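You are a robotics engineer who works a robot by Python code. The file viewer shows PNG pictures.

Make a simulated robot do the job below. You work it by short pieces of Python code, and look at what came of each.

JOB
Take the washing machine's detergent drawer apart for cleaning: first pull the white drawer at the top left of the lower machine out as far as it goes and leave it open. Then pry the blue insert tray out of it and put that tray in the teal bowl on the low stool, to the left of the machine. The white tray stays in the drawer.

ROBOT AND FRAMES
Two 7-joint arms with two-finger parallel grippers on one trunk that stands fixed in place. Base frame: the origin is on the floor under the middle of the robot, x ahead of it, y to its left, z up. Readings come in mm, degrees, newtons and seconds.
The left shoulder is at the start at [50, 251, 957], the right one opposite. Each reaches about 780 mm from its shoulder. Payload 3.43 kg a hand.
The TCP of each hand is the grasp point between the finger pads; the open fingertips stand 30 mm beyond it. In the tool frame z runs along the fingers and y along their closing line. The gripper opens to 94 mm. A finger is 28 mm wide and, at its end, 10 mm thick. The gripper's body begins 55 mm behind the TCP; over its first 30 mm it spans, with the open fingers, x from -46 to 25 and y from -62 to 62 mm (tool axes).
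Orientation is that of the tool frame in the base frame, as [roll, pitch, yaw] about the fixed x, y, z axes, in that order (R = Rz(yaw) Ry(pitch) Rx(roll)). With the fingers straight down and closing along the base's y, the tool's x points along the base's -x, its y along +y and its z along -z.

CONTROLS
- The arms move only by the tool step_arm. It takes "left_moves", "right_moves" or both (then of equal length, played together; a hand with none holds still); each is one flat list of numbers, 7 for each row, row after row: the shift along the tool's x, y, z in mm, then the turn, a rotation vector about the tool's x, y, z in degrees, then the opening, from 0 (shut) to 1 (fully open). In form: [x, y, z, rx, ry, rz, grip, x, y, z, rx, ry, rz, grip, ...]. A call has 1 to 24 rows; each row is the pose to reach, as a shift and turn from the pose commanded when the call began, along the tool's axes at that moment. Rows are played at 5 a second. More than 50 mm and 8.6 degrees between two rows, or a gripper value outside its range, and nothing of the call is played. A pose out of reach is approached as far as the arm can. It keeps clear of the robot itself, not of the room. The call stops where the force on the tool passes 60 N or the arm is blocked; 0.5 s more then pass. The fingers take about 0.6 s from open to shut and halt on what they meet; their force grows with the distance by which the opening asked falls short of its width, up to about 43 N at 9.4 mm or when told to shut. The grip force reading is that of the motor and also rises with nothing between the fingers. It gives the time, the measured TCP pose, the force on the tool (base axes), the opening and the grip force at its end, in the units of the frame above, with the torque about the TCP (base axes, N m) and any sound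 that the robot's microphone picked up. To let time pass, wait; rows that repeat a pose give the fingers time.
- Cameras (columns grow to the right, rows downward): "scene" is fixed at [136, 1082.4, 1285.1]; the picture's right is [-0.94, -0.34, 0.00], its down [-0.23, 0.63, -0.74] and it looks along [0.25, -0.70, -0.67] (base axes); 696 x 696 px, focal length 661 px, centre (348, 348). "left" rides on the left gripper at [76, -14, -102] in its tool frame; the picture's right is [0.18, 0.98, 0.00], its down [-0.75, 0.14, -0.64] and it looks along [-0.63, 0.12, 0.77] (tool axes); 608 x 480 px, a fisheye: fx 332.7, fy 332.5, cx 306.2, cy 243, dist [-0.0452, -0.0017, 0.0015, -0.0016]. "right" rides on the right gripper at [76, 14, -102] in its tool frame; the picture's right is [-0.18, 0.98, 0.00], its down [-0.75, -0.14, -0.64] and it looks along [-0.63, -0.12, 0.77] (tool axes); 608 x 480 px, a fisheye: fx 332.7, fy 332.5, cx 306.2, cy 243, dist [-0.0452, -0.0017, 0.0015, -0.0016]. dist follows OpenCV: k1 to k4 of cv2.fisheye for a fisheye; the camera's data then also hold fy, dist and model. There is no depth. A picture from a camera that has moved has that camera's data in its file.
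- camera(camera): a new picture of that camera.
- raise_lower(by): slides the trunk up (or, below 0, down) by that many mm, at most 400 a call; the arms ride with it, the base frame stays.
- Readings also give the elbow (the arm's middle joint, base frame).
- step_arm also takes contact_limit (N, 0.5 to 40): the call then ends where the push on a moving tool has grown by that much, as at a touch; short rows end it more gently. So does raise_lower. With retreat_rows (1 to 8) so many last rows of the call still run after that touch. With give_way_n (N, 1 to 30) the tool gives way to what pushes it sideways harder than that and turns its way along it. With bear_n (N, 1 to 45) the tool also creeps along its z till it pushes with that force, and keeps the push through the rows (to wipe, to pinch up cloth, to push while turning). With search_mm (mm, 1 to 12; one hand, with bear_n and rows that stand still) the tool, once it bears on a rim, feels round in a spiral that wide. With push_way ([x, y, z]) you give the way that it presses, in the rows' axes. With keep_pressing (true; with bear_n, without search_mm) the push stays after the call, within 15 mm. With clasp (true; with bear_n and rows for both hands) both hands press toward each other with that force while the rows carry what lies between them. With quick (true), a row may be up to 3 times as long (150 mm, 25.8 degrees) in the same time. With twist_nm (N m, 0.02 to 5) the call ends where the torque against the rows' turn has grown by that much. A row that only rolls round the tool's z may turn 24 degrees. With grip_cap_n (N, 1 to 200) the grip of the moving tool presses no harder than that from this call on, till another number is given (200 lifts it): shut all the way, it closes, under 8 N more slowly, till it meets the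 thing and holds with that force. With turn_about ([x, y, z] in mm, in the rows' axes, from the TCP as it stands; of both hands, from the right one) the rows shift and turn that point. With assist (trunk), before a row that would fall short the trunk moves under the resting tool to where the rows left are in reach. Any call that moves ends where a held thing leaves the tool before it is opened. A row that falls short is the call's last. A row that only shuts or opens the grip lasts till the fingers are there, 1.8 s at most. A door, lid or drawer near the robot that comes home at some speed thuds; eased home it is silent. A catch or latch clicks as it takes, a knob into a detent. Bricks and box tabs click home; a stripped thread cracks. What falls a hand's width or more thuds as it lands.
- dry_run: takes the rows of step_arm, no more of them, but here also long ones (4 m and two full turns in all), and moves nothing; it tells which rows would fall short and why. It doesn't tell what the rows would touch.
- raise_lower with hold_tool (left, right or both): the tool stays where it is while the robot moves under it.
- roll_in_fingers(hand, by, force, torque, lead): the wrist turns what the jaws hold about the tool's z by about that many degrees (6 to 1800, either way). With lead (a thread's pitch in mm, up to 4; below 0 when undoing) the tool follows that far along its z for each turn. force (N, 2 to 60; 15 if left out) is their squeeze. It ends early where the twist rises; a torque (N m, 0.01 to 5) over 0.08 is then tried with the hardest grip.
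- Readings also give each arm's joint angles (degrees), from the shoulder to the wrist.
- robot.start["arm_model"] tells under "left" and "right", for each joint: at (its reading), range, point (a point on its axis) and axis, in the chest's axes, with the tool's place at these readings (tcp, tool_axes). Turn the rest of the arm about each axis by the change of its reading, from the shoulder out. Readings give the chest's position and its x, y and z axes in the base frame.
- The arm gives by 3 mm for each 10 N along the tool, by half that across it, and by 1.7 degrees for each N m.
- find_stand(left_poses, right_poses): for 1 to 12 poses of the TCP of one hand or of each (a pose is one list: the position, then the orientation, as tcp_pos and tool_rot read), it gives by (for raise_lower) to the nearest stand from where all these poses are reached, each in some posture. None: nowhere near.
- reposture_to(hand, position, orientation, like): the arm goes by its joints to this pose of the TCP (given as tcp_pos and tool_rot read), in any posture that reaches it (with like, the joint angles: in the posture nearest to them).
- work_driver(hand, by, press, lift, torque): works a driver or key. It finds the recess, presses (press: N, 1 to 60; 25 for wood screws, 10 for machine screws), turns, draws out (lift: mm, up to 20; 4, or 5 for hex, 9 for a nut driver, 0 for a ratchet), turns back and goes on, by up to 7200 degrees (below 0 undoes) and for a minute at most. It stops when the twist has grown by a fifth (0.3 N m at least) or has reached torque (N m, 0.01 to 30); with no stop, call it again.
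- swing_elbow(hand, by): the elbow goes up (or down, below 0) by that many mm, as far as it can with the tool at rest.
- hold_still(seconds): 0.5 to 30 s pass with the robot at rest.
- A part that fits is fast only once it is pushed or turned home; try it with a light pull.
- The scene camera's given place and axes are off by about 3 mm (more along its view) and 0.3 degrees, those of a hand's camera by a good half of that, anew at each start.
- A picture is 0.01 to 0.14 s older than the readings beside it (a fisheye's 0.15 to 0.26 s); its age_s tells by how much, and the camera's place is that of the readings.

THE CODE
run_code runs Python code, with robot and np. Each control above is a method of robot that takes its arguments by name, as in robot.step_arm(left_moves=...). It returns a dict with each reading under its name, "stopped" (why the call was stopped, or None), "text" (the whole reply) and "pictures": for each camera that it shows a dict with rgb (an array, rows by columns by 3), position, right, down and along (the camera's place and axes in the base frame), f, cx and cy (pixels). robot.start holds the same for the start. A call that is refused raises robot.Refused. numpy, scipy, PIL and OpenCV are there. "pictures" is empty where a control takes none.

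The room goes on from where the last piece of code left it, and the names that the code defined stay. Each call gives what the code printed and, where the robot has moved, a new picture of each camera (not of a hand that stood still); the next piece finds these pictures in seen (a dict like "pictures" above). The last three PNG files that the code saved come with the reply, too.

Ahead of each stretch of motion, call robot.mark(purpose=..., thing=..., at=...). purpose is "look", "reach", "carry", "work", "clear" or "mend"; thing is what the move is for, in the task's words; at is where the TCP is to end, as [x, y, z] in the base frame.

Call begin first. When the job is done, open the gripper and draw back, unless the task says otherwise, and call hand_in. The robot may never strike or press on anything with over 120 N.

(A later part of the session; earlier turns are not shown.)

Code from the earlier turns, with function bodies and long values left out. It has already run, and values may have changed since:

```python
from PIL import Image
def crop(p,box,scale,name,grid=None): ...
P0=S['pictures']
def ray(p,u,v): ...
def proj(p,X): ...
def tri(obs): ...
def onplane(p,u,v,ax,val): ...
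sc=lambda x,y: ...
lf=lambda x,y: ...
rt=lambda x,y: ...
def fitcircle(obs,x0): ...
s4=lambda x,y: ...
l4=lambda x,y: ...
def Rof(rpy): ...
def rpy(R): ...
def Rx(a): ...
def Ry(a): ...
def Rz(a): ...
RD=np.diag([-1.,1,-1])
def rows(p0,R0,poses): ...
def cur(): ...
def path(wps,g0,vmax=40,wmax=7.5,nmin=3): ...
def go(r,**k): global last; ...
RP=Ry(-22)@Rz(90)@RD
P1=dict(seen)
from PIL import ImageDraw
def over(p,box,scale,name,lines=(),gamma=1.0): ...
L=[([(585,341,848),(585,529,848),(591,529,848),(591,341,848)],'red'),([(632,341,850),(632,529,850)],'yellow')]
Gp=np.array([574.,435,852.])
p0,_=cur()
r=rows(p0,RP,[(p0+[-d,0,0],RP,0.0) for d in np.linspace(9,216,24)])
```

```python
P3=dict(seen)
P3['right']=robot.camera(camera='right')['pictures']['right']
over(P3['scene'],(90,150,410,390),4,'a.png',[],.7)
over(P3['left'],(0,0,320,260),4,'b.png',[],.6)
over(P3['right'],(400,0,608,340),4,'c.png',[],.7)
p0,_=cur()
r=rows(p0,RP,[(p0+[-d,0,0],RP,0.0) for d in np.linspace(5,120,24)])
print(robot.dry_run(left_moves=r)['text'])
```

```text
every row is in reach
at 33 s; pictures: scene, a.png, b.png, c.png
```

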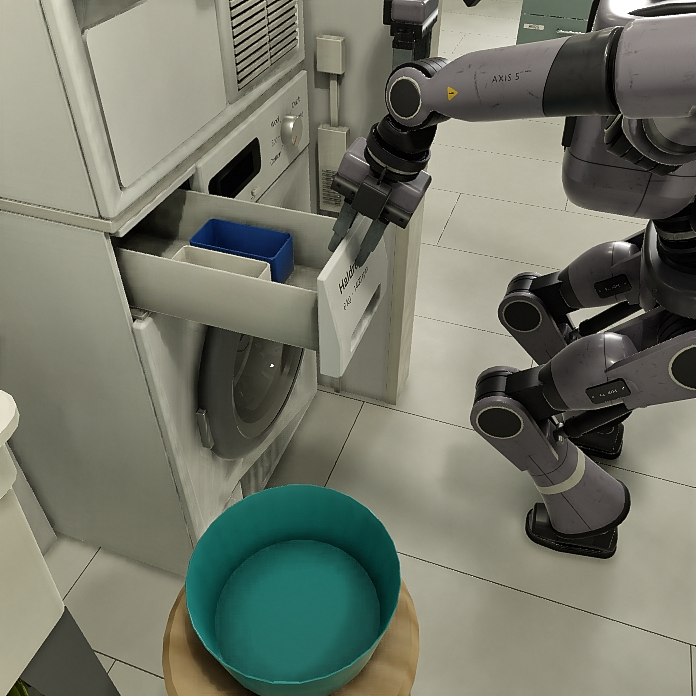

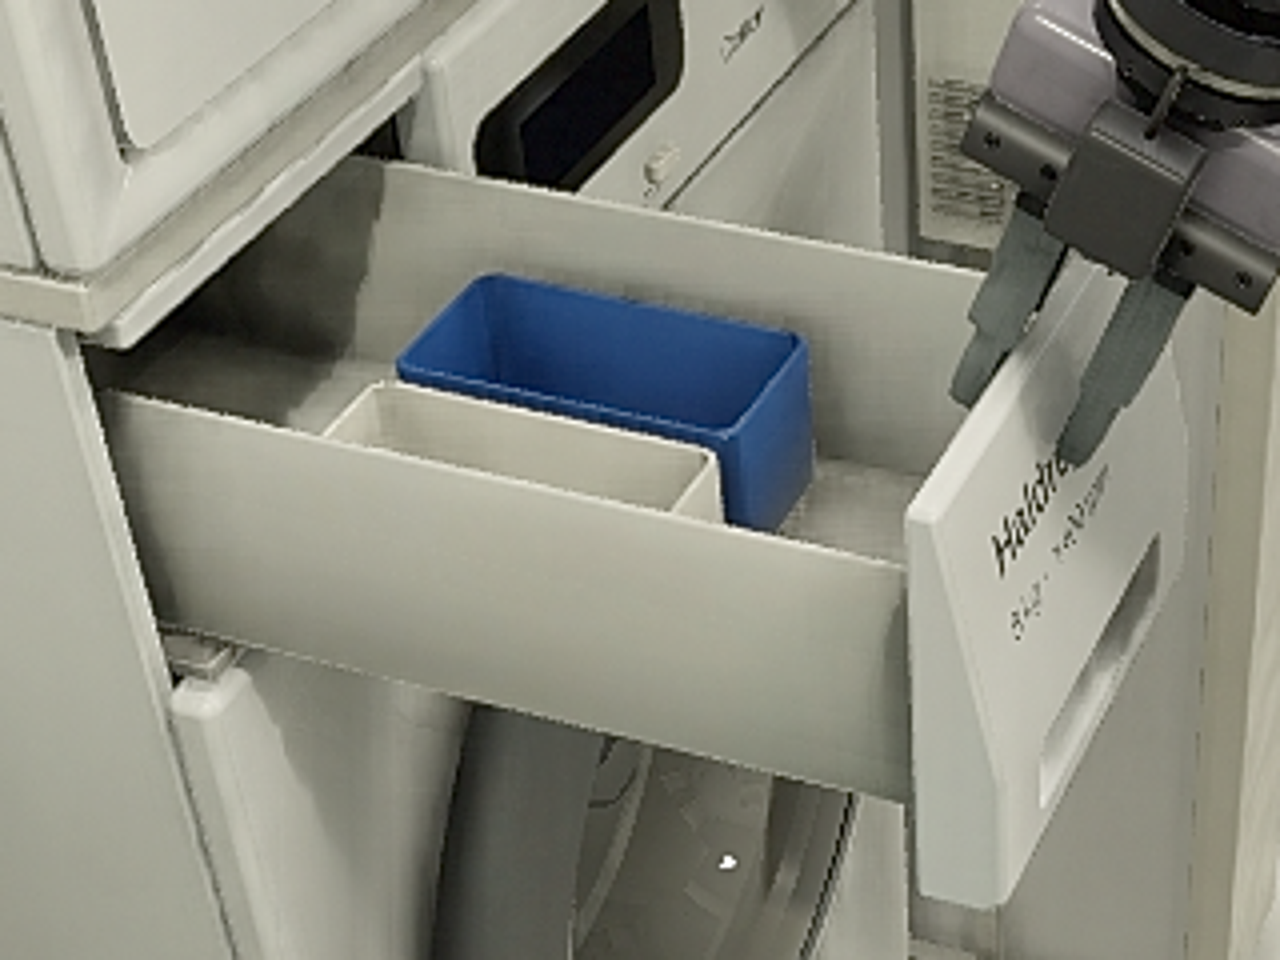

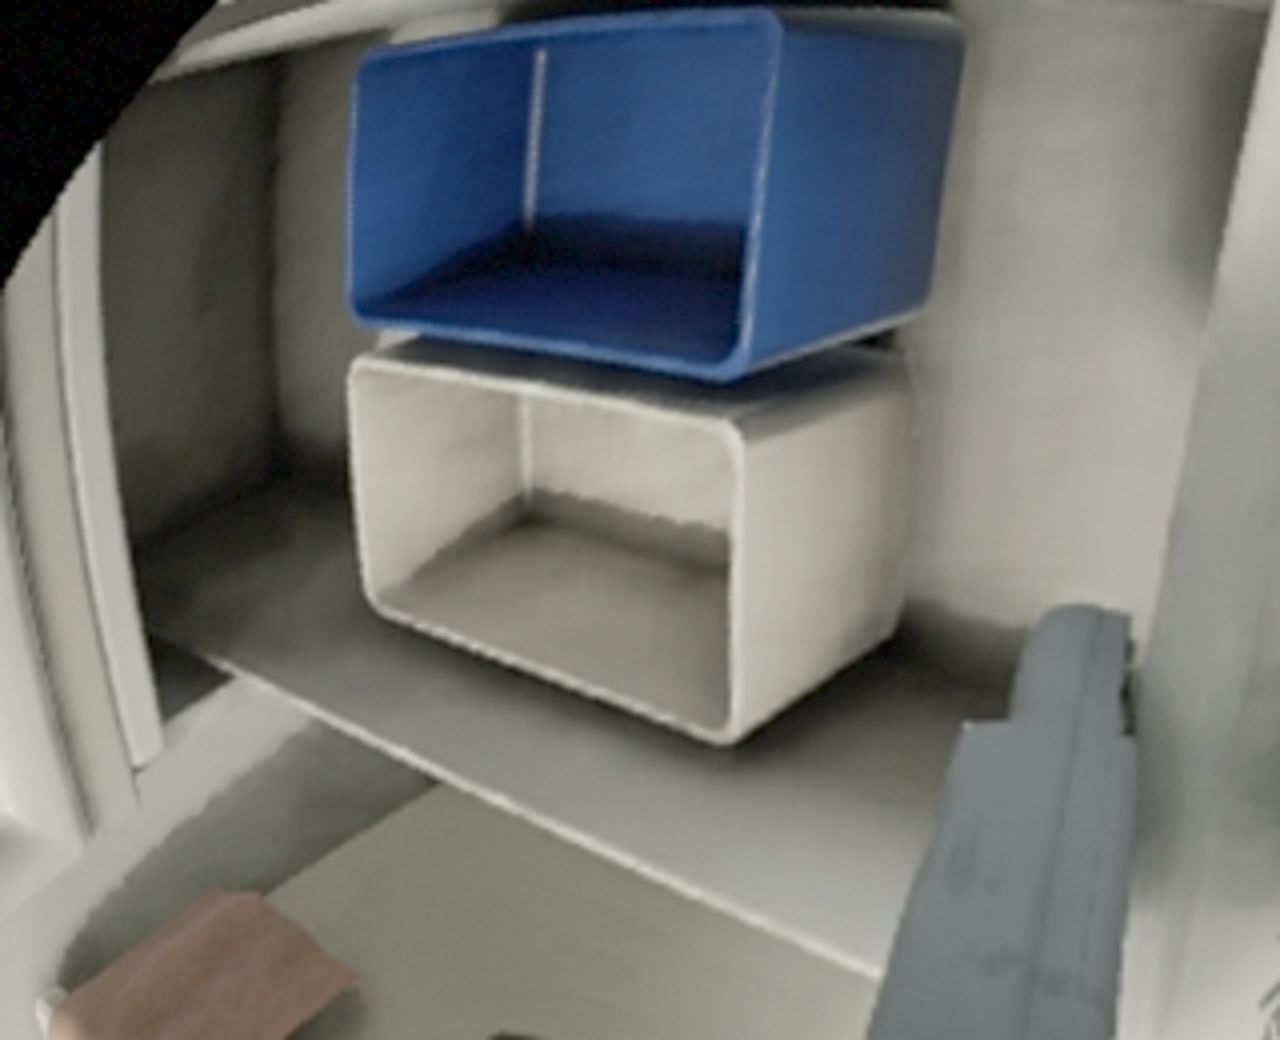

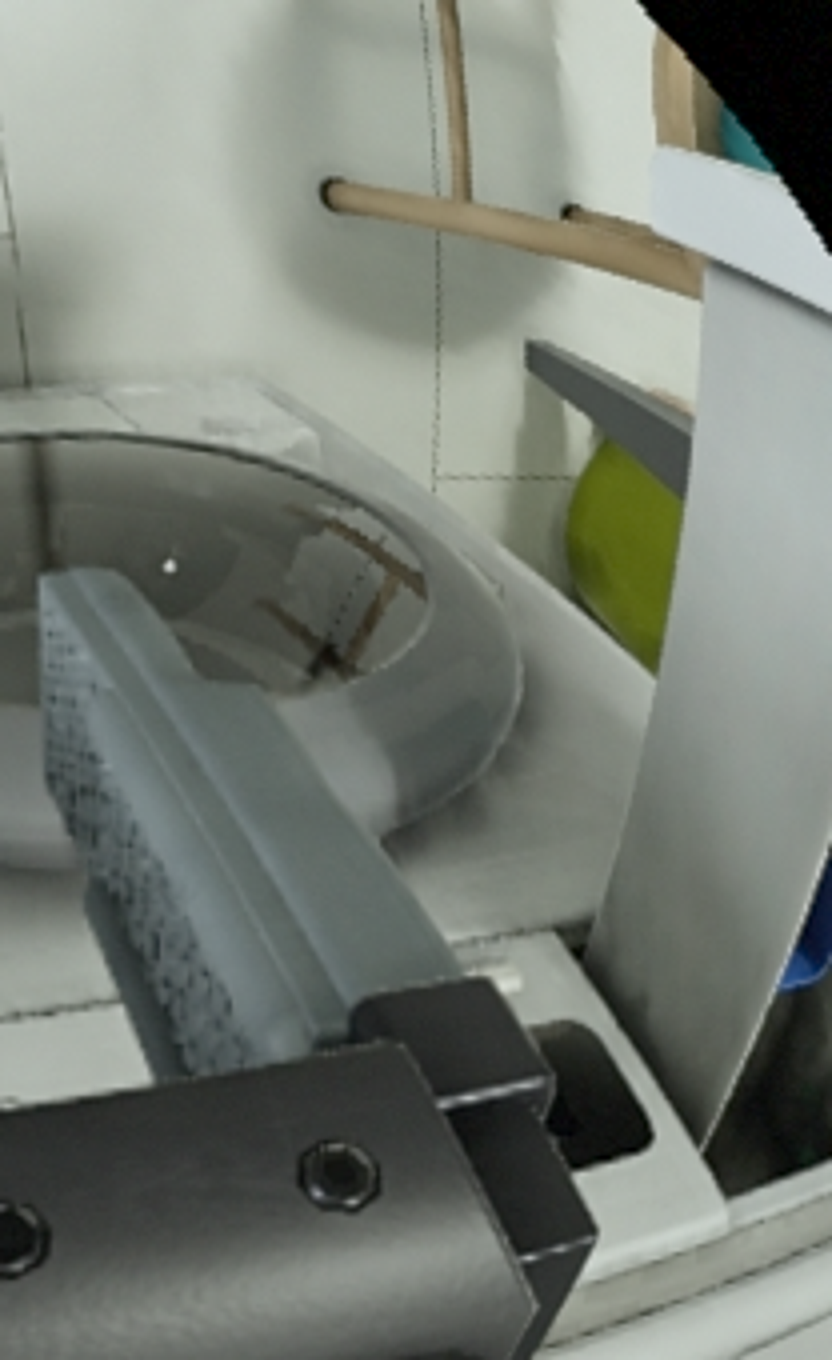

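```python
bw=onplane(P3['left'],272/4,300/4,2,724);print('rear wall',bw)
p0,_=cur()
D=float(np.clip(bw[0]-645,25,70));print(D)
n=int(np.ceil(D/4))
r=rows(p0,RP,[(p0+[-d,0,0],RP,0.0) for d in np.linspace(D/n,D,n)])
robot.mark(purpose='work',thing='white detergent drawer, pulled out to its stop',at=[float(p0[0]-D),435.,853.])
go(r,contact_limit=14);
```

```text
rear wall [741.3 434.4 724. ]
70.0
time_s: 34.8
left_tcp_pos: [337.7, 433.8, 854.9]
left_tool_rot: [-158.8, 0.1, -90.0]
left_force: [6.8, -0.9, 2.2]
left_moment: [-0.11, 0.38, 0.05]
left_finger_gap: 25.1
left_grip_force: 18.4
left_joint angles: [23.4, 125.8, -28.2, 127.8, 108.6, -50.8, 111.1]
left_elbow: [-0.9, 499.1, 1114.8]
left joints allow a turn about the tool's z of: [280.0, -80.0]
trunk travel left (down, up): [-173.0, 258.0]
chest position: [0.8, -0.4, 958.2]
stopped in row 8 (left hand): the force on the tool changed by as much as was asked; the commanded pose now lies on the row's line, as far along as the tool got
at 35 s; pictures: scene, left
```

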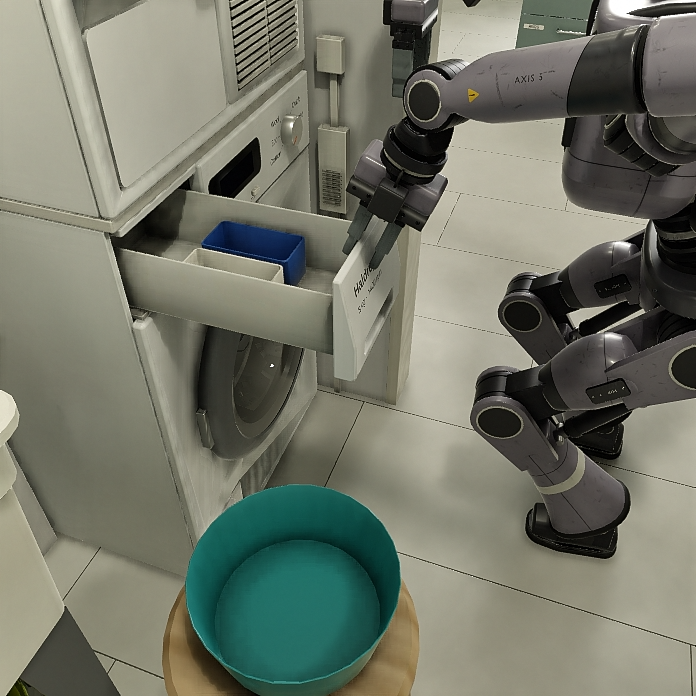

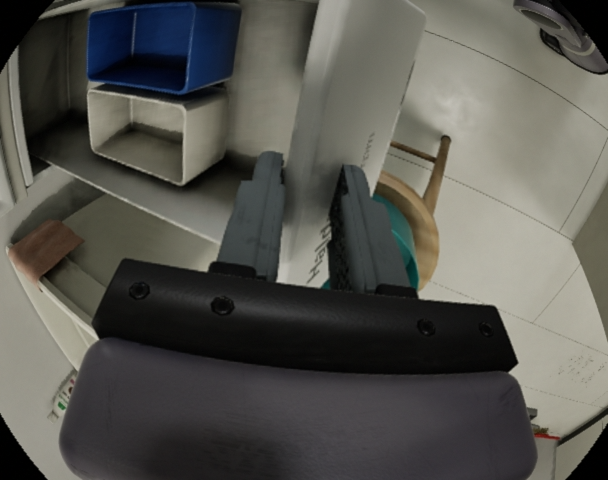

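```python
P4=dict(seen)
s3=lambda x,y:(P3['scene'],90+x/4-.5,150+y/4-.5)
l3=lambda x,y:(P3['left'],x/4-.5,y/4-.5)
l5=lambda x,y:(P4['left'],x/4-.5,y/4-.5)
C=dict(blue_backR=((483,272),(357,55)),blue_backL=((393,374),(350,322)),blue_frontR=((812,335),(780,8)),blue_frontL=((733,437),(742,380)),
 white_backR=((378,381),(350,362)),white_frontR=((718,449),(740,420)))
for k,(a,b) in C.items():
    X,e=tri([s3(*a),l3(*b)]);print(k,X,e,onplane(*l5(*b),2,X[2]))
print('blue bottom frontR',tri([s3(812,480),l3(965,32)]))
for z in (790,795,800):
    print(z,[list(onplane(*l5(*b),2,z)[:2]) for k,(a,b) in C.items()],onplane(*l5(735,748),2,z),onplane(*l5(368,605),2,z))
for z in (810,815,820):
    print('left wall',z,onplane(*l3(880,975),2,z),onplane(*l3(230,670),2,z),onplane(*s3(905,567),2,z),onplane(*s3(110,390),2,z),'right wall',onplane(*s3(985,270),2,z),onplane(*s3(390,163),2,z),onplane(*l3(160,80),2,z))
over(P4['scene'],(170,190,330,310),8,'a.png',[],.7)
over(P4['left'],(60,0,260,200),6,'b.png',[],.6)
```

```text
blue_backR [614.2 352.9 775.2] [2.1, 2.1] [590.9 353.9 775.2]
blue_backL [612.8 421.4 774.5] [1.0, 1.0] [591.  421.6 774.5]
blue_frontR [481.9 352.9 776.9] [2.3, 2.3] [459.8 353.5 776.9]
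blue_frontL [481.1 421.3 777.8] [2.2, 2.2] [459.  421.2 777.8]
white_backR [612.1 431.1 776.6] [2.1, 2.1] [588.2 431.  776.6]
white_frontR [482.4 429.2 777.2] [2.9, 2.9] [459.5 429.  777.2]
blue bottom frontR (array([483.5, 356.5, 716.5]), [2.6, 2.6])
790 [[np.float64(567.9), np.float64(354.2)], [np.float64(567.0), np.float64(416.0)], [np.float64(449.0), np.float64(353.8)], [np.float64(448.9), np.float64(416.8)], [np.float64(567.5), np.float64(425.5)], [np.float64(448.9), np.float64(423.8)]] [449.1 487.4 790. ] [568.2 486.  790. ]
795 [[np.float64(560.1), np.float64(354.3)], [np.float64(559.3), np.float64(414.3)], [np.float64(444.9), np.float64(353.9)], [np.float64(444.8), np.float64(415.0)], [np.float64(559.7), np.float64(423.4)], [np.float64(444.8), np.float64(421.8)]] [445.  483.4 795. ] [560.4 482.1 795. ]
800 [[np.float64(552.4), np.float64(354.4)], [np.float64(551.5), np.float64(412.5)], [np.float64(440.7), np.float64(354.0)], [np.float64(440.7), np.float64(413.2)], [np.float64(552.0), np.float64(421.3)], [np.float64(440.6), np.float64(419.8)]] [440.9 479.4 800. ] [552.7 478.2 800. ]
left wall 810 [422.  505.6 810. ] [635.1 505.5 810. ] [385.3 505.8 810. ] [662.1 505.6 810. ] right wall [422.5 340.1 810. ] [652.9 344.  810. ] [654.9 347.1 810. ]
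left wall 815 [418.9 500.4 815. ] [624.5 500.3 815. ] [382.7 511.8 815. ] [656.5 511.7 815. ] right wall [419.5 347.9 815. ] [647.5 351.8 815. ] [643.7 347.4 815. ]
left wall 820 [415.7 495.2 820. ] [614.  495.2 820. ] [380.  517.9 820. ] [651.  517.7 820. ] right wall [416.4 355.7 820. ] [642.1 359.6 820. ] [632.4 347.7 820. ]
at 35 s; pictures: a.png, b.png
```

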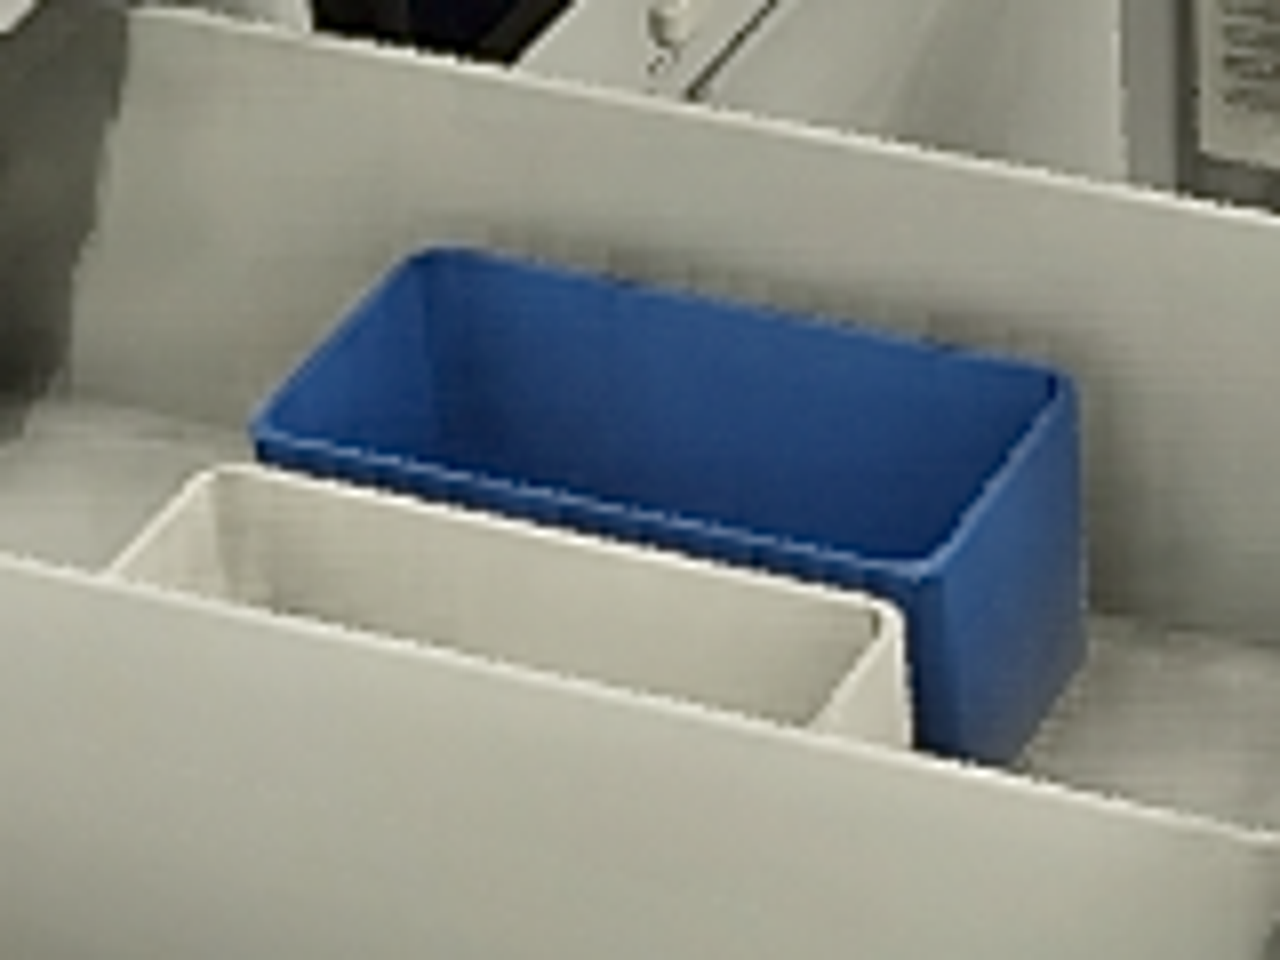

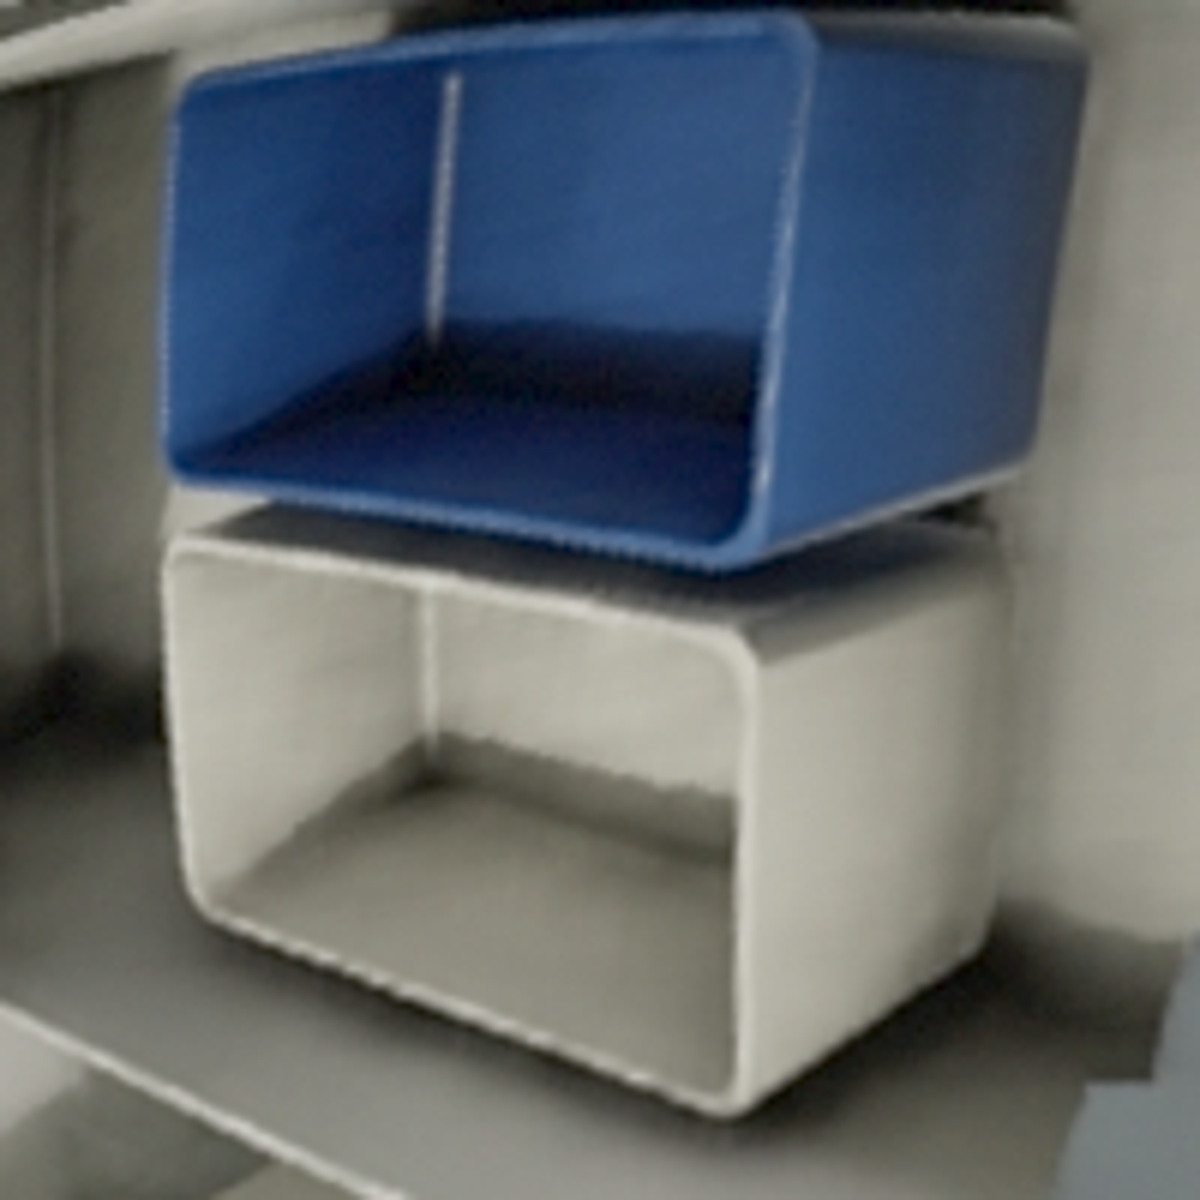

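```python
print('sink low corner',tri([(P0['scene'],65,607),(P0['left'],471,231)]))
print('sink rim corner',tri([(P0['scene'],14,405),(P0['left'],522,345),(P4['left'],10,250)]),tri([(P0['scene'],14,405),(P0['left'],522,345)]))
RG=Rz(90)@RD
p0,_=cur()
for yaw in (30,45,60):
    RB=Rz(yaw)@RG
    B=np.array([332.5,725.5,0])-58*np.array([np.cos(np.radians(yaw)),np.sin(np.radians(yaw)),0])
    W=[([342,432,905],RP,.45),([461,387,835],RG,.45),([461,387,779],RG,.45),([455,387,910],RG,0),([440,560,910],Rz(yaw/3)@RG,0),(B+[20,0,800],RB,0),(B+[0,0,650],RB,0),(B+[0,0,560],RB,0),(B+[0,0,520],RB,0)]
    print(yaw,B.round(),robot.dry_run(left_moves=rows(p0,RP,W))['text'])
over(P0['left'],(400,180,608,480),4,'a.png',[],.8)
```

```text
sink low corner (array([608.3, 828. , 486.2]), [1.5, 1.5])
sink rim corner (array([628. , 711.2, 832.3]), [69.1, 78.7, 132.5]) (array([584.9, 783. , 818.8]), [0.7, 0.7])
30 [282. 696.   0.] every row is in reach
45 [291. 684.   0.] every row is in reach
60 [304. 675.   0.] every row is in reach
at 38 s; pictures: scene, a.png
```

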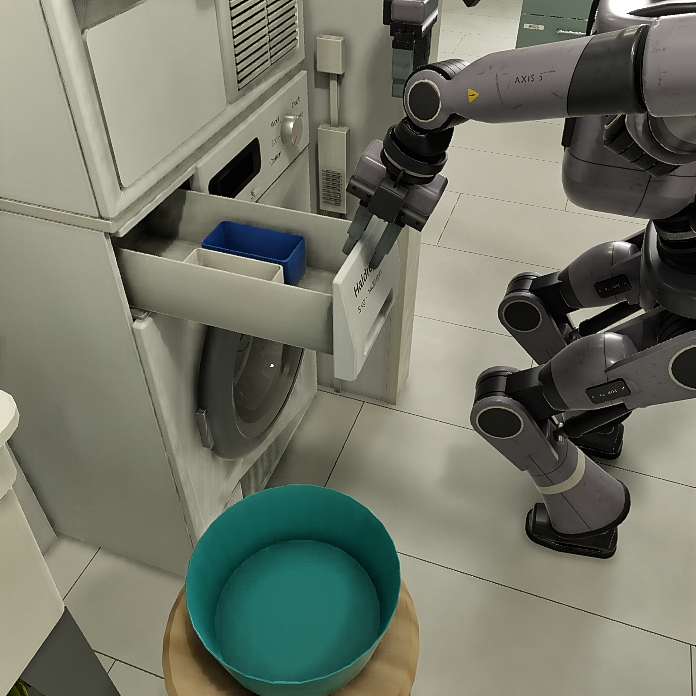

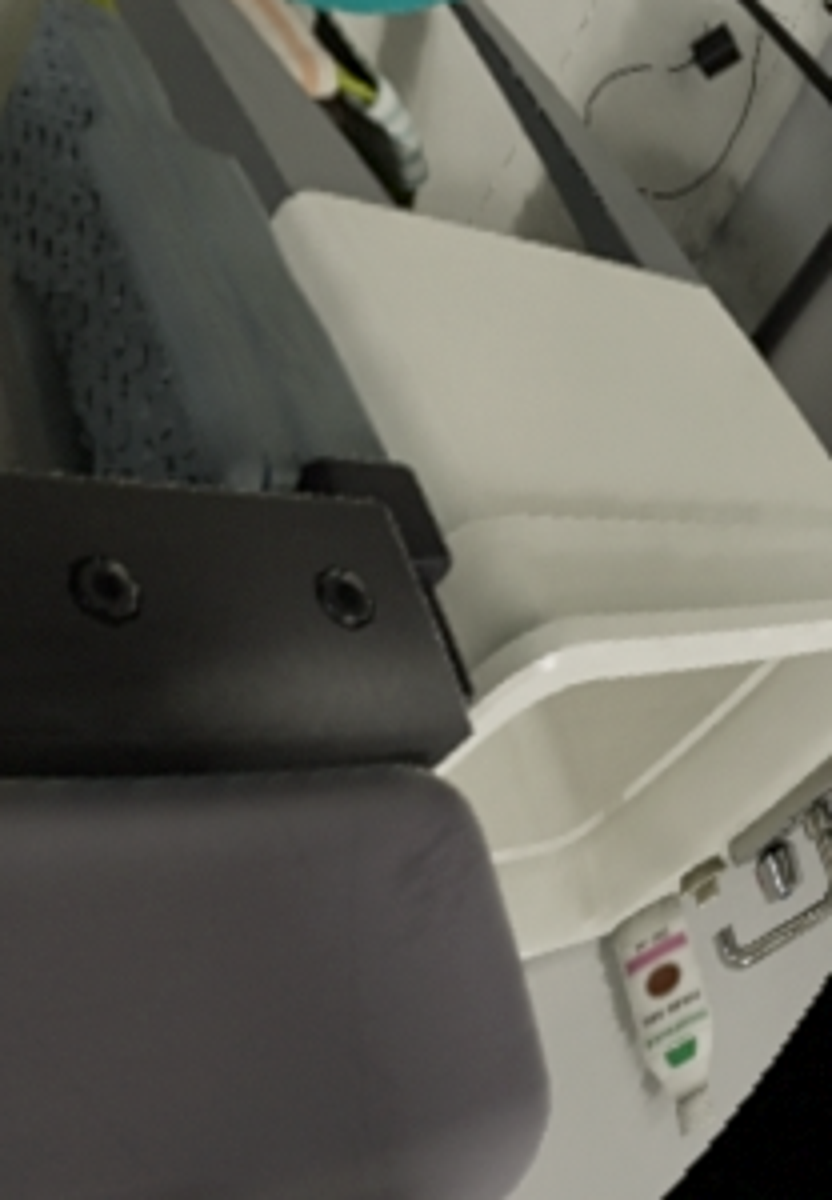

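```python
p0,_=cur()
g=42/94
robot.mark(purpose='clear',thing='white detergent drawer, left fully open',at=[340.,432.,900.])
go(rows(p0,RP,[(p0,RP,g),(p0+[0,0,8],RP,g),(p0+[0,0,26],RP,g),(p0+[2,-2,45],RP,g)]))
robot.mark(purpose='reach',thing='blue insert tray, by its front wall',at=[461.,387.,778.])
r=path([([385,418,904],Ry(-14)@RG,g),([445,394,882],Ry(-3)@RG,g),([461,387,832],RG,g)],g,vmax=30)
go(r);
```

```text
time_s: 40.9
left_tcp_pos: [339.7, 433.3, 900.1]
left_tool_rot: [-158.2, 0.4, -90.0]
left_force: [0.6, -0.3, -0.1]
left_moment: [0.01, -0.03, -0.01]
left_finger_gap: 42.6
left_grip_force: 0.1
left_joint angles: [26.2, 127.3, -22.3, 124.7, 115.2, -57.8, 108.2]
left_elbow: [-7.7, 492.9, 1121.2]
left joints allow a turn about the tool's z of: [280.0, -80.0]
trunk travel left (down, up): [-173.0, 258.0]
chest position: [0.4, -0.3, 958.2]
time_s: 43.1
left_tcp_pos: [458.4, 383.5, 828.6]
left_tool_rot: [179.8, -0.1, -89.9]
left_force: [0.5, 0.1, 0.1]
left_moment: [-0.02, 0.02, -0.02]
left_finger_gap: 42.6
left_grip_force: 0.1
left_joint angles: [-37.9, 134.9, 22.6, 92.1, 126.0, -68.2, 108.7]
left_elbow: [196.4, 458.6, 1115.1]
left joints allow a turn about the tool's z of: [290.0, -70.0]
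trunk travel left (down, up): [-173.0, 258.0]
chest position: [0.4, -0.3, 957.6]
at 43 s; pictures: scene, left
```

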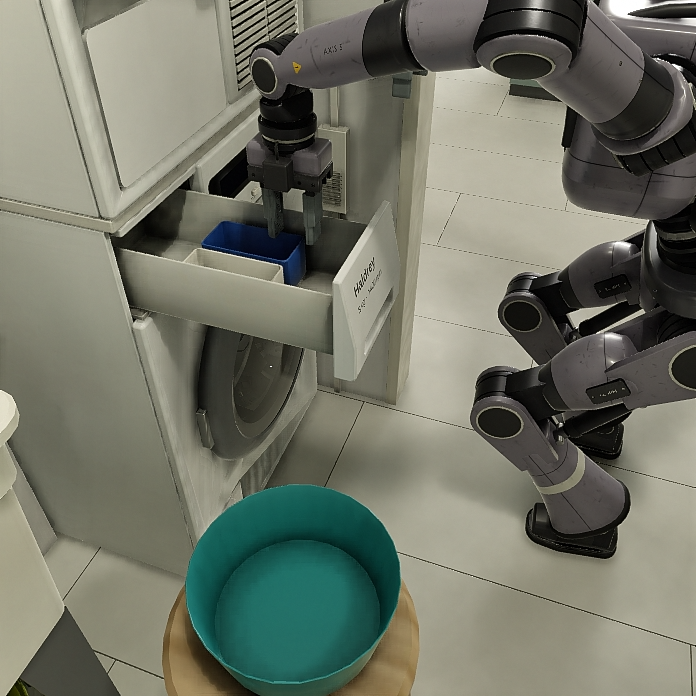

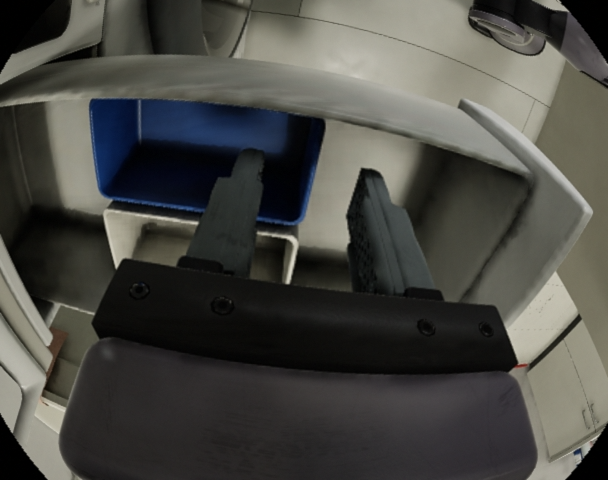

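```python
P5=dict(seen)
print(P5['left']['position'],P5['left']['age_s'])
p0,R0=cur();print(p0+R0@np.array([76,-14,-102]))
L=[([(460,353,777),(592,353,777),(592,421,777),(460,421,777),(460,353,777)],'red')]
over(P5['left'],(70,70,390,290),4,'a.png',L,.6)
over(P5['left'],(260,100,350,250),8,'b.png',L,.5)
print(tri([(P5['left'],304,225),l5(742,380),(P4['scene'],170+935/8-.5,190+575/8-.5)]))
print(tri([(P5['left'],304,225),l5(742,380)]))
print(tri([(P5['left'],101,196),l5(350,322)]))
```

```text
[474.2 308.9 930.3] 0.218
[472.88827348 307.70322422 930.68299914]
(array([457.9, 420.9, 779.8]), [4.1, 0.6, 4.6])
(array([454.6, 418.6, 782.3]), [0.9, 0.9])
(array([581.2, 418.9, 780.2]), [0.7, 0.7])
at 43 s; pictures: a.png, b.png
```

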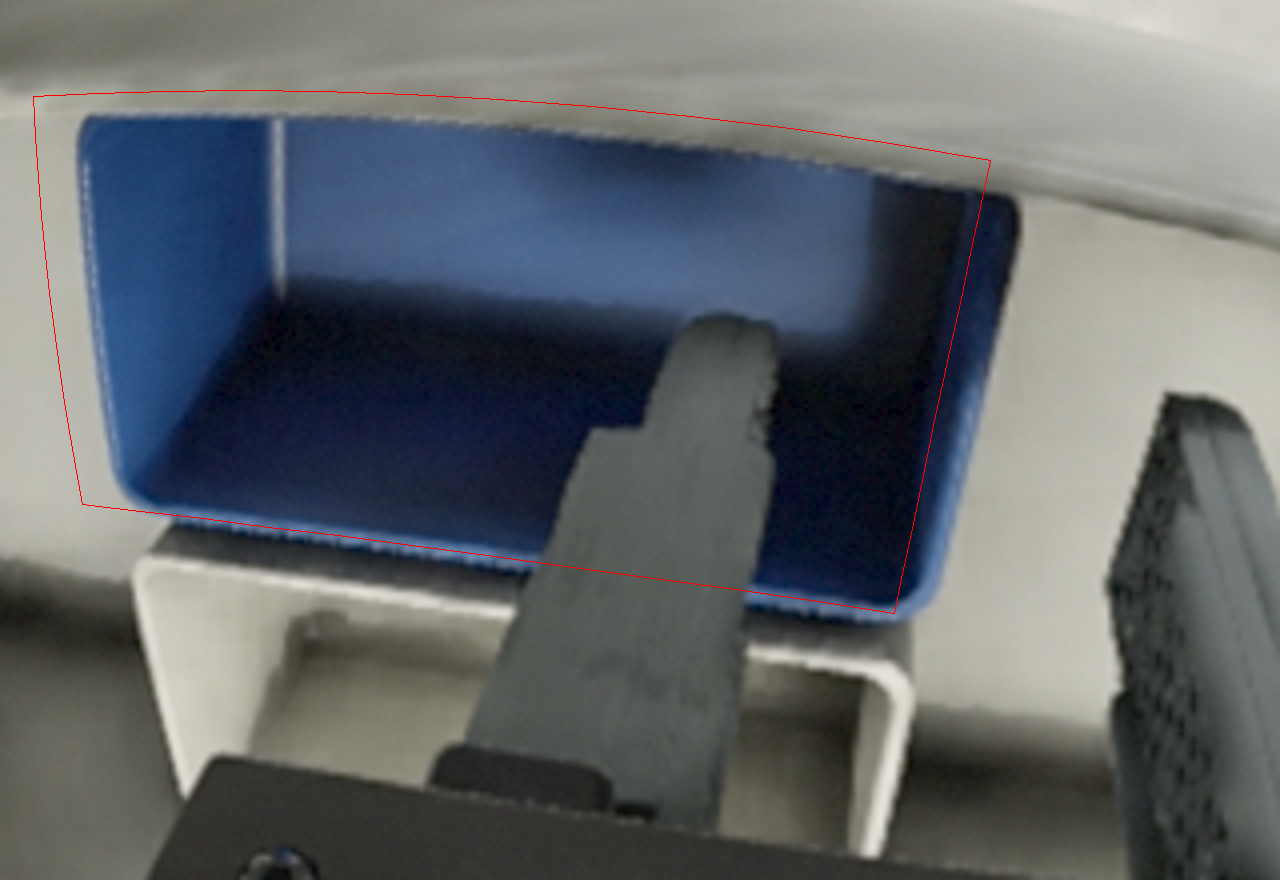

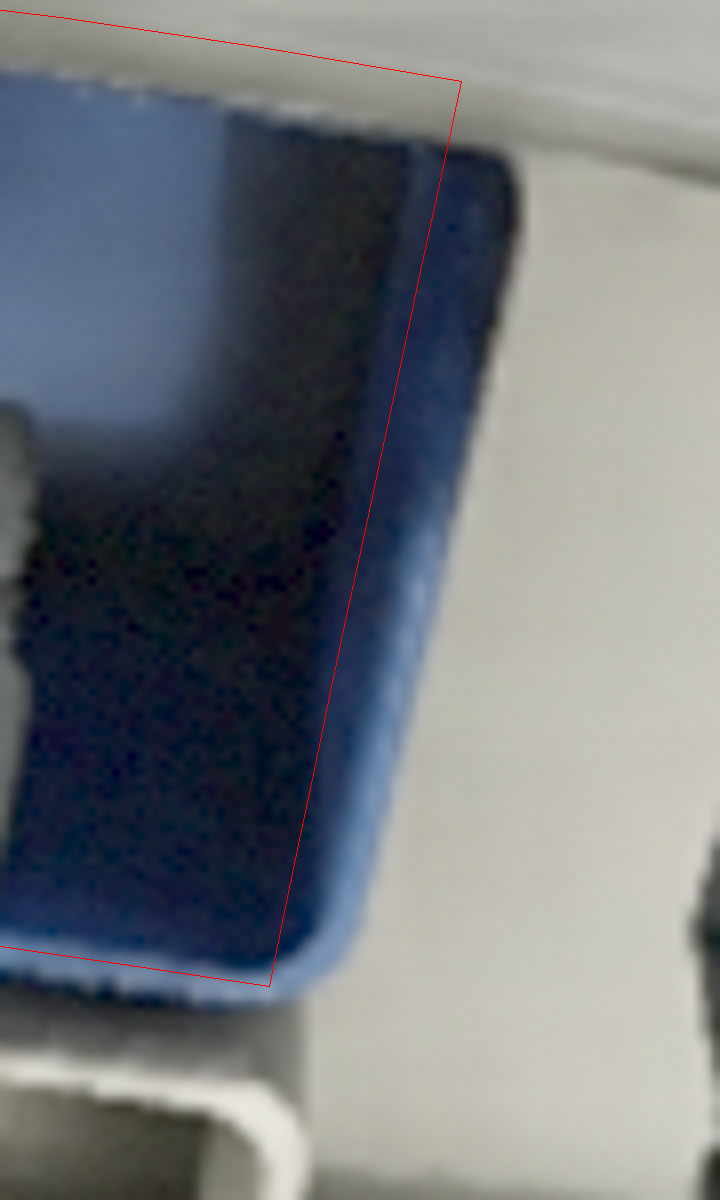

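```python
zt=P5['left']['position'][2]-132
a=onplane(P5['left'],70+775/4-.5,70+327/4-.5,2,zt);b=onplane(P5['left'],70+1165/4-.5,70+394/4-.5,2,zt)
print(a,b,(a+b)/2)
print('tcp by camera',P5['left']['position']-R0@np.array([76,-14,-102]))
for x,y in [(425,560),(390,700),(348,900)]: print(onplane(P5['left'],260+x/8-.5,100+y/8-.5,2,781))
```

```text
[481.1 369.6 798.3] [437.4 369.7 798.3] [459.25 369.65 798.3 ]
tcp by camera [459.71172652 384.69677578 828.21700086]
[456.3 383.4 781. ]
[456.5 393.9 781. ]
[456.3 409.9 781. ]
at 43 s; pictures: none, as the robot has not moved
```

```python
p0,_=cur()
r=path([(p0+[-2.6,2.0,-49],RG,30/94)],g,vmax=22)
r=r+r[-7:-1]+[0.0]
go(r,grip_cap_n=200);
```

```text
time_s: 48.3
left_tcp_pos: [457.4, 388.2, 781.3]
left_tool_rot: [-179.8, 0.1, -89.9]
left_force: [0.6, 0.1, -0.8]
left_moment: [-0.02, 0.01, -0.01]
left_finger_gap: 6.2
left_grip_force: 42.5
left_joint angles: [-43.0, 134.1, 21.2, 93.9, 122.8, -61.1, 110.1]
left_elbow: [206.6, 462.3, 1099.2]
left joints allow a turn about the tool's z of: [290.0, -70.0]
trunk travel left (down, up): [-173.0, 258.0]
chest position: [0.4, -0.3, 957.6]
at 48 s; pictures: scene, left
```

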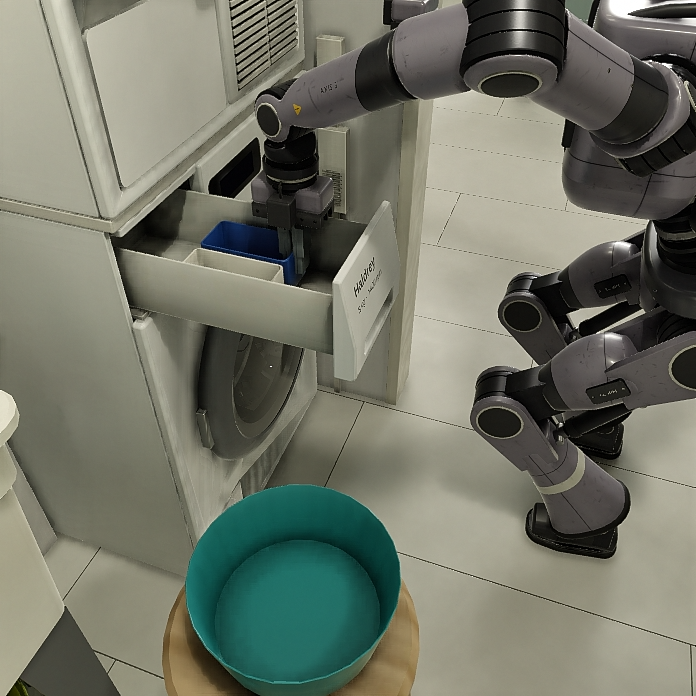

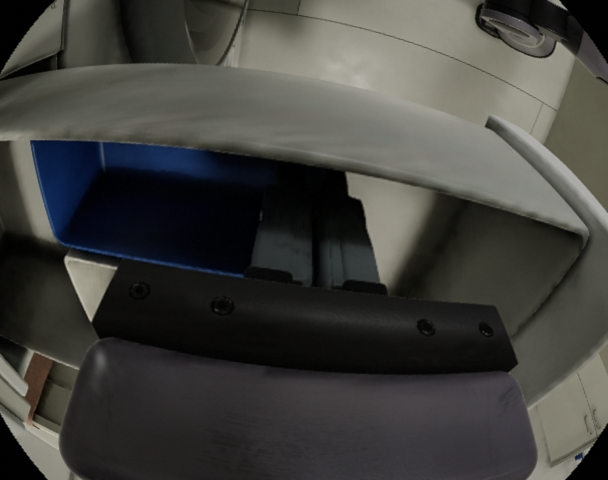

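```python
P6=dict(seen)
p0,_=cur();grasp_p=p0.copy()
robot.mark(purpose='work',thing='blue insert tray, pried up out of its seat',at=[float(p0[0]),float(p0[1]),float(p0[2]+30)])
r=rows(p0,RG,[(p0+[0,0,d],RG,0.0) for d in (2,5,8,12,16,20,25,30)])
go(r,contact_limit=28);
```

```text
time_s: 50.5
left_tcp_pos: [457.1, 388.0, 811.8]
left_tool_rot: [-179.7, 0.1, -89.9]
left_force: [0.0, 0.3, 0.1]
left_moment: [-0.01, 0.01, -0.02]
left_finger_gap: 6.2
left_grip_force: 43.3
left_joint angles: [-39.4, 134.2, 21.9, 93.2, 124.4, -65.5, 109.3]
left_elbow: [200.5, 457.6, 1112.4]
left joints allow a turn about the tool's z of: [290.0, -70.0]
trunk travel left (down, up): [-173.0, 258.0]
chest position: [0.4, -0.3, 957.6]
at 51 s; pictures: scene, left
```

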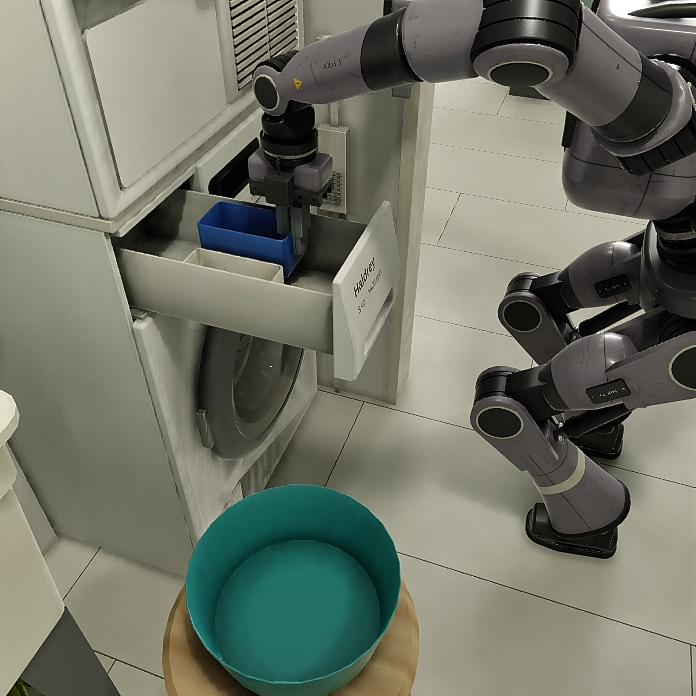

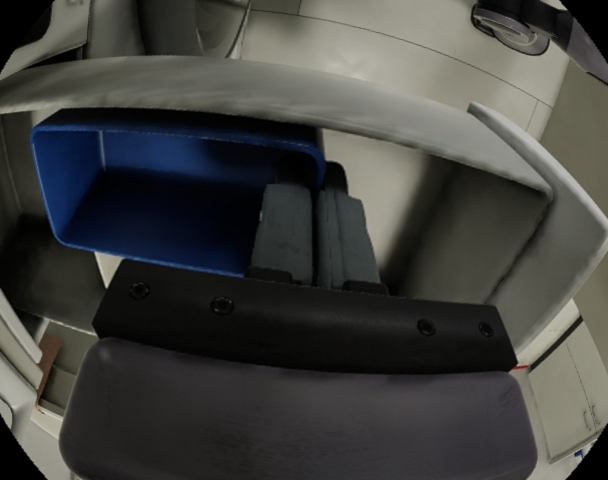

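```python
yaw=40
RB=Rz(yaw)@RG;u=np.array([np.cos(np.radians(yaw)),np.sin(np.radians(yaw)),0])
B=np.array([332.5,725.5,0])-56*u
r=path([([456,388,885],RG,0),([447,430,912],Rz(2)@RG,0),([418,580,905],Rz(14)@RG,0),([335,672,825],Rz(32)@RG,0),(B+[3,0,720],RB,0),(B+[0,0,650],RB,0)],0,vmax=34)
d=robot.dry_run(left_moves=r)['text'];print(len(r)//7,d)
if 'every row' in d:
    robot.mark(purpose='carry',thing='blue insert tray into the teal bowl',at=[float(B[0]),float(B[1]),530.])
    go(r)
```

```text
20 every row is in reach
time_s: 58.4
left_tcp_pos: [291.2, 689.3, 648.5]
left_tool_rot: [179.8, -0.1, -50.2]
left_force: [0.4, 0.4, -0.7]
left_moment: [-0.03, 0.01, -0.01]
left_finger_gap: 6.2
left_grip_force: 43.2
left_joint angles: [10.0, 90.9, -37.5, 65.2, 103.3, -65.8, 101.6]
left_elbow: [65.9, 551.2, 953.5]
left joints allow a turn about the tool's z of: [270.0, -70.0]
trunk travel left (down, up): [-173.0, 258.0]
chest position: [0.4, -0.3, 958.1]
at 58 s; pictures: scene, left
```

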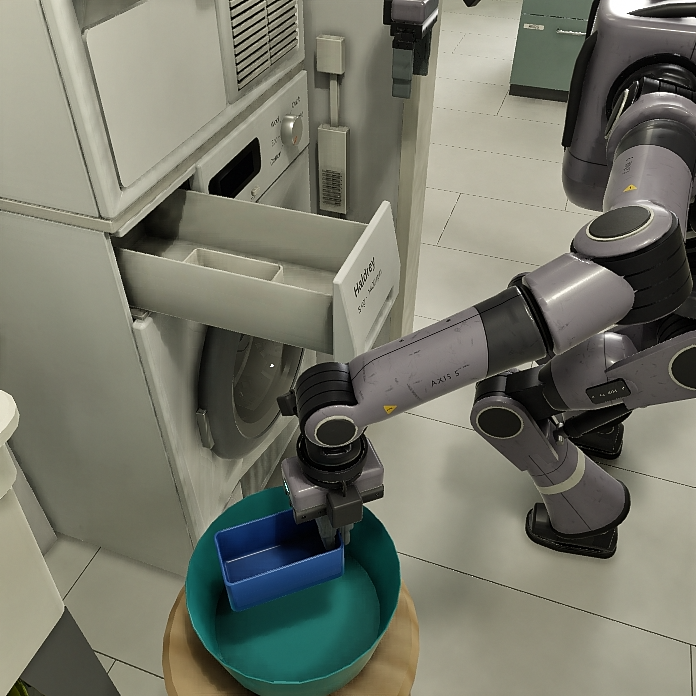

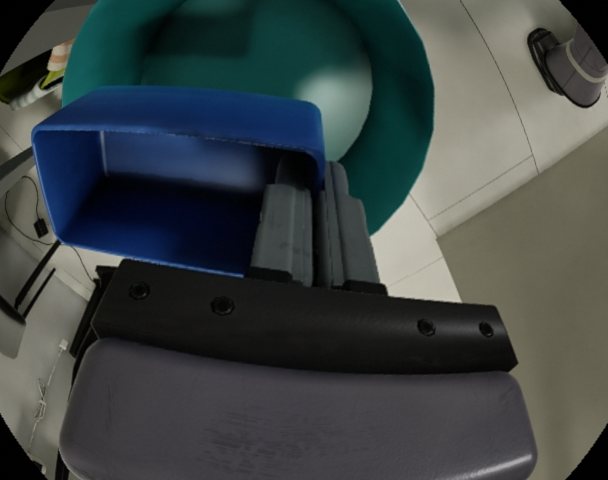

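```python
P7=dict(seen)
rimS=[s4(*a) for a in [(600,97),(800,145),(940,270),(1002,480),(950,670),(810,820),(550,892),(300,820),(175,670),(143,500),(190,335),(370,158)]]
rimL=[l4(*a) for a in [(600,193),(740,245),(828,440),(770,645),(590,735),(420,670),(358,480),(400,320),(480,235)]]
rim7=[(P7['left'],*a) for a in [(400,2),(421,42),(433,88),(431,140),(406,196),(373,232),(62,100),(72,48),(88,18)]]
print(fitcircle(rimS+rimL+rim7,[330,725,565,126]));print(fitcircle(rimL+rim7,[330,725,565,126]))
flS=[s4(*a) for a in [(600,318),(800,390),(900,520),(920,630),(400,385),(290,520),(260,650)]];flL=[l4(*a) for a in [(688,400),(640,270),(640,530),(500,600),(400,575)]]
fl7=[(P7['left'],*a) for a in [(372,85),(364,122),(342,156),(355,30)]]
print(fitcircle(flS+flL+fl7,[330,725,465,105]));print(fitcircle(flL+fl7,[330,725,465,105]))
t=np.linspace(0,2*np.pi,37)
circ=lambda x,y,z,r:np.c_[x+r*np.cos(t),y+r*np.sin(t),z+0*t]
over(P7['left'],(0,0,480,300),3,'a.png',[(circ(332,725.4,565.6,126),'red'),(circ(333,725.5,464.5,105),'yellow')],.6)
```

```text
(array([330.8, 724.1, 565.7, 126.2]), array([-0.1, -1.9, -3.5, -3.6, -2.2, -0.4, -0.6,  1.9,  2.6,  3. ,  3. ,
        1.1,  0.8,  0.7, -1. ,  4.4, -3. , -1.4, -2.1,  0.1, -0.2,  3.5,
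        2.6,  2.8,  2.9,  1.1, -0.7, -3.9, -2.7, -3.1]))
(array([329.1, 722.1, 568.4, 124.7]), array([ 0.4,  0.2, -0.9,  5.6, -1. ,  0.5, -0.9,  0.5, -0.2,  2.3,  1. ,
        0.8,  0.6, -1.4, -3.1, -2. , -0.9, -1.4]))
(array([331.8, 724.3, 463.2, 106.4]), array([ 0.4, -4.8, -4.2, -3.7,  2.5,  2.4,  1.9,  2.1,  0.7, -1.8, -4.4,
       -1.8,  3.6,  2.8,  2.2,  2.1]))
(array([329.1, 722.1, 466.3, 105.3]), array([ 1.9, -0.8, -0.2, -1.6,  0.9,  0.7, -0.4, -1. ,  0.4]))
at 58 s; pictures: a.png
```

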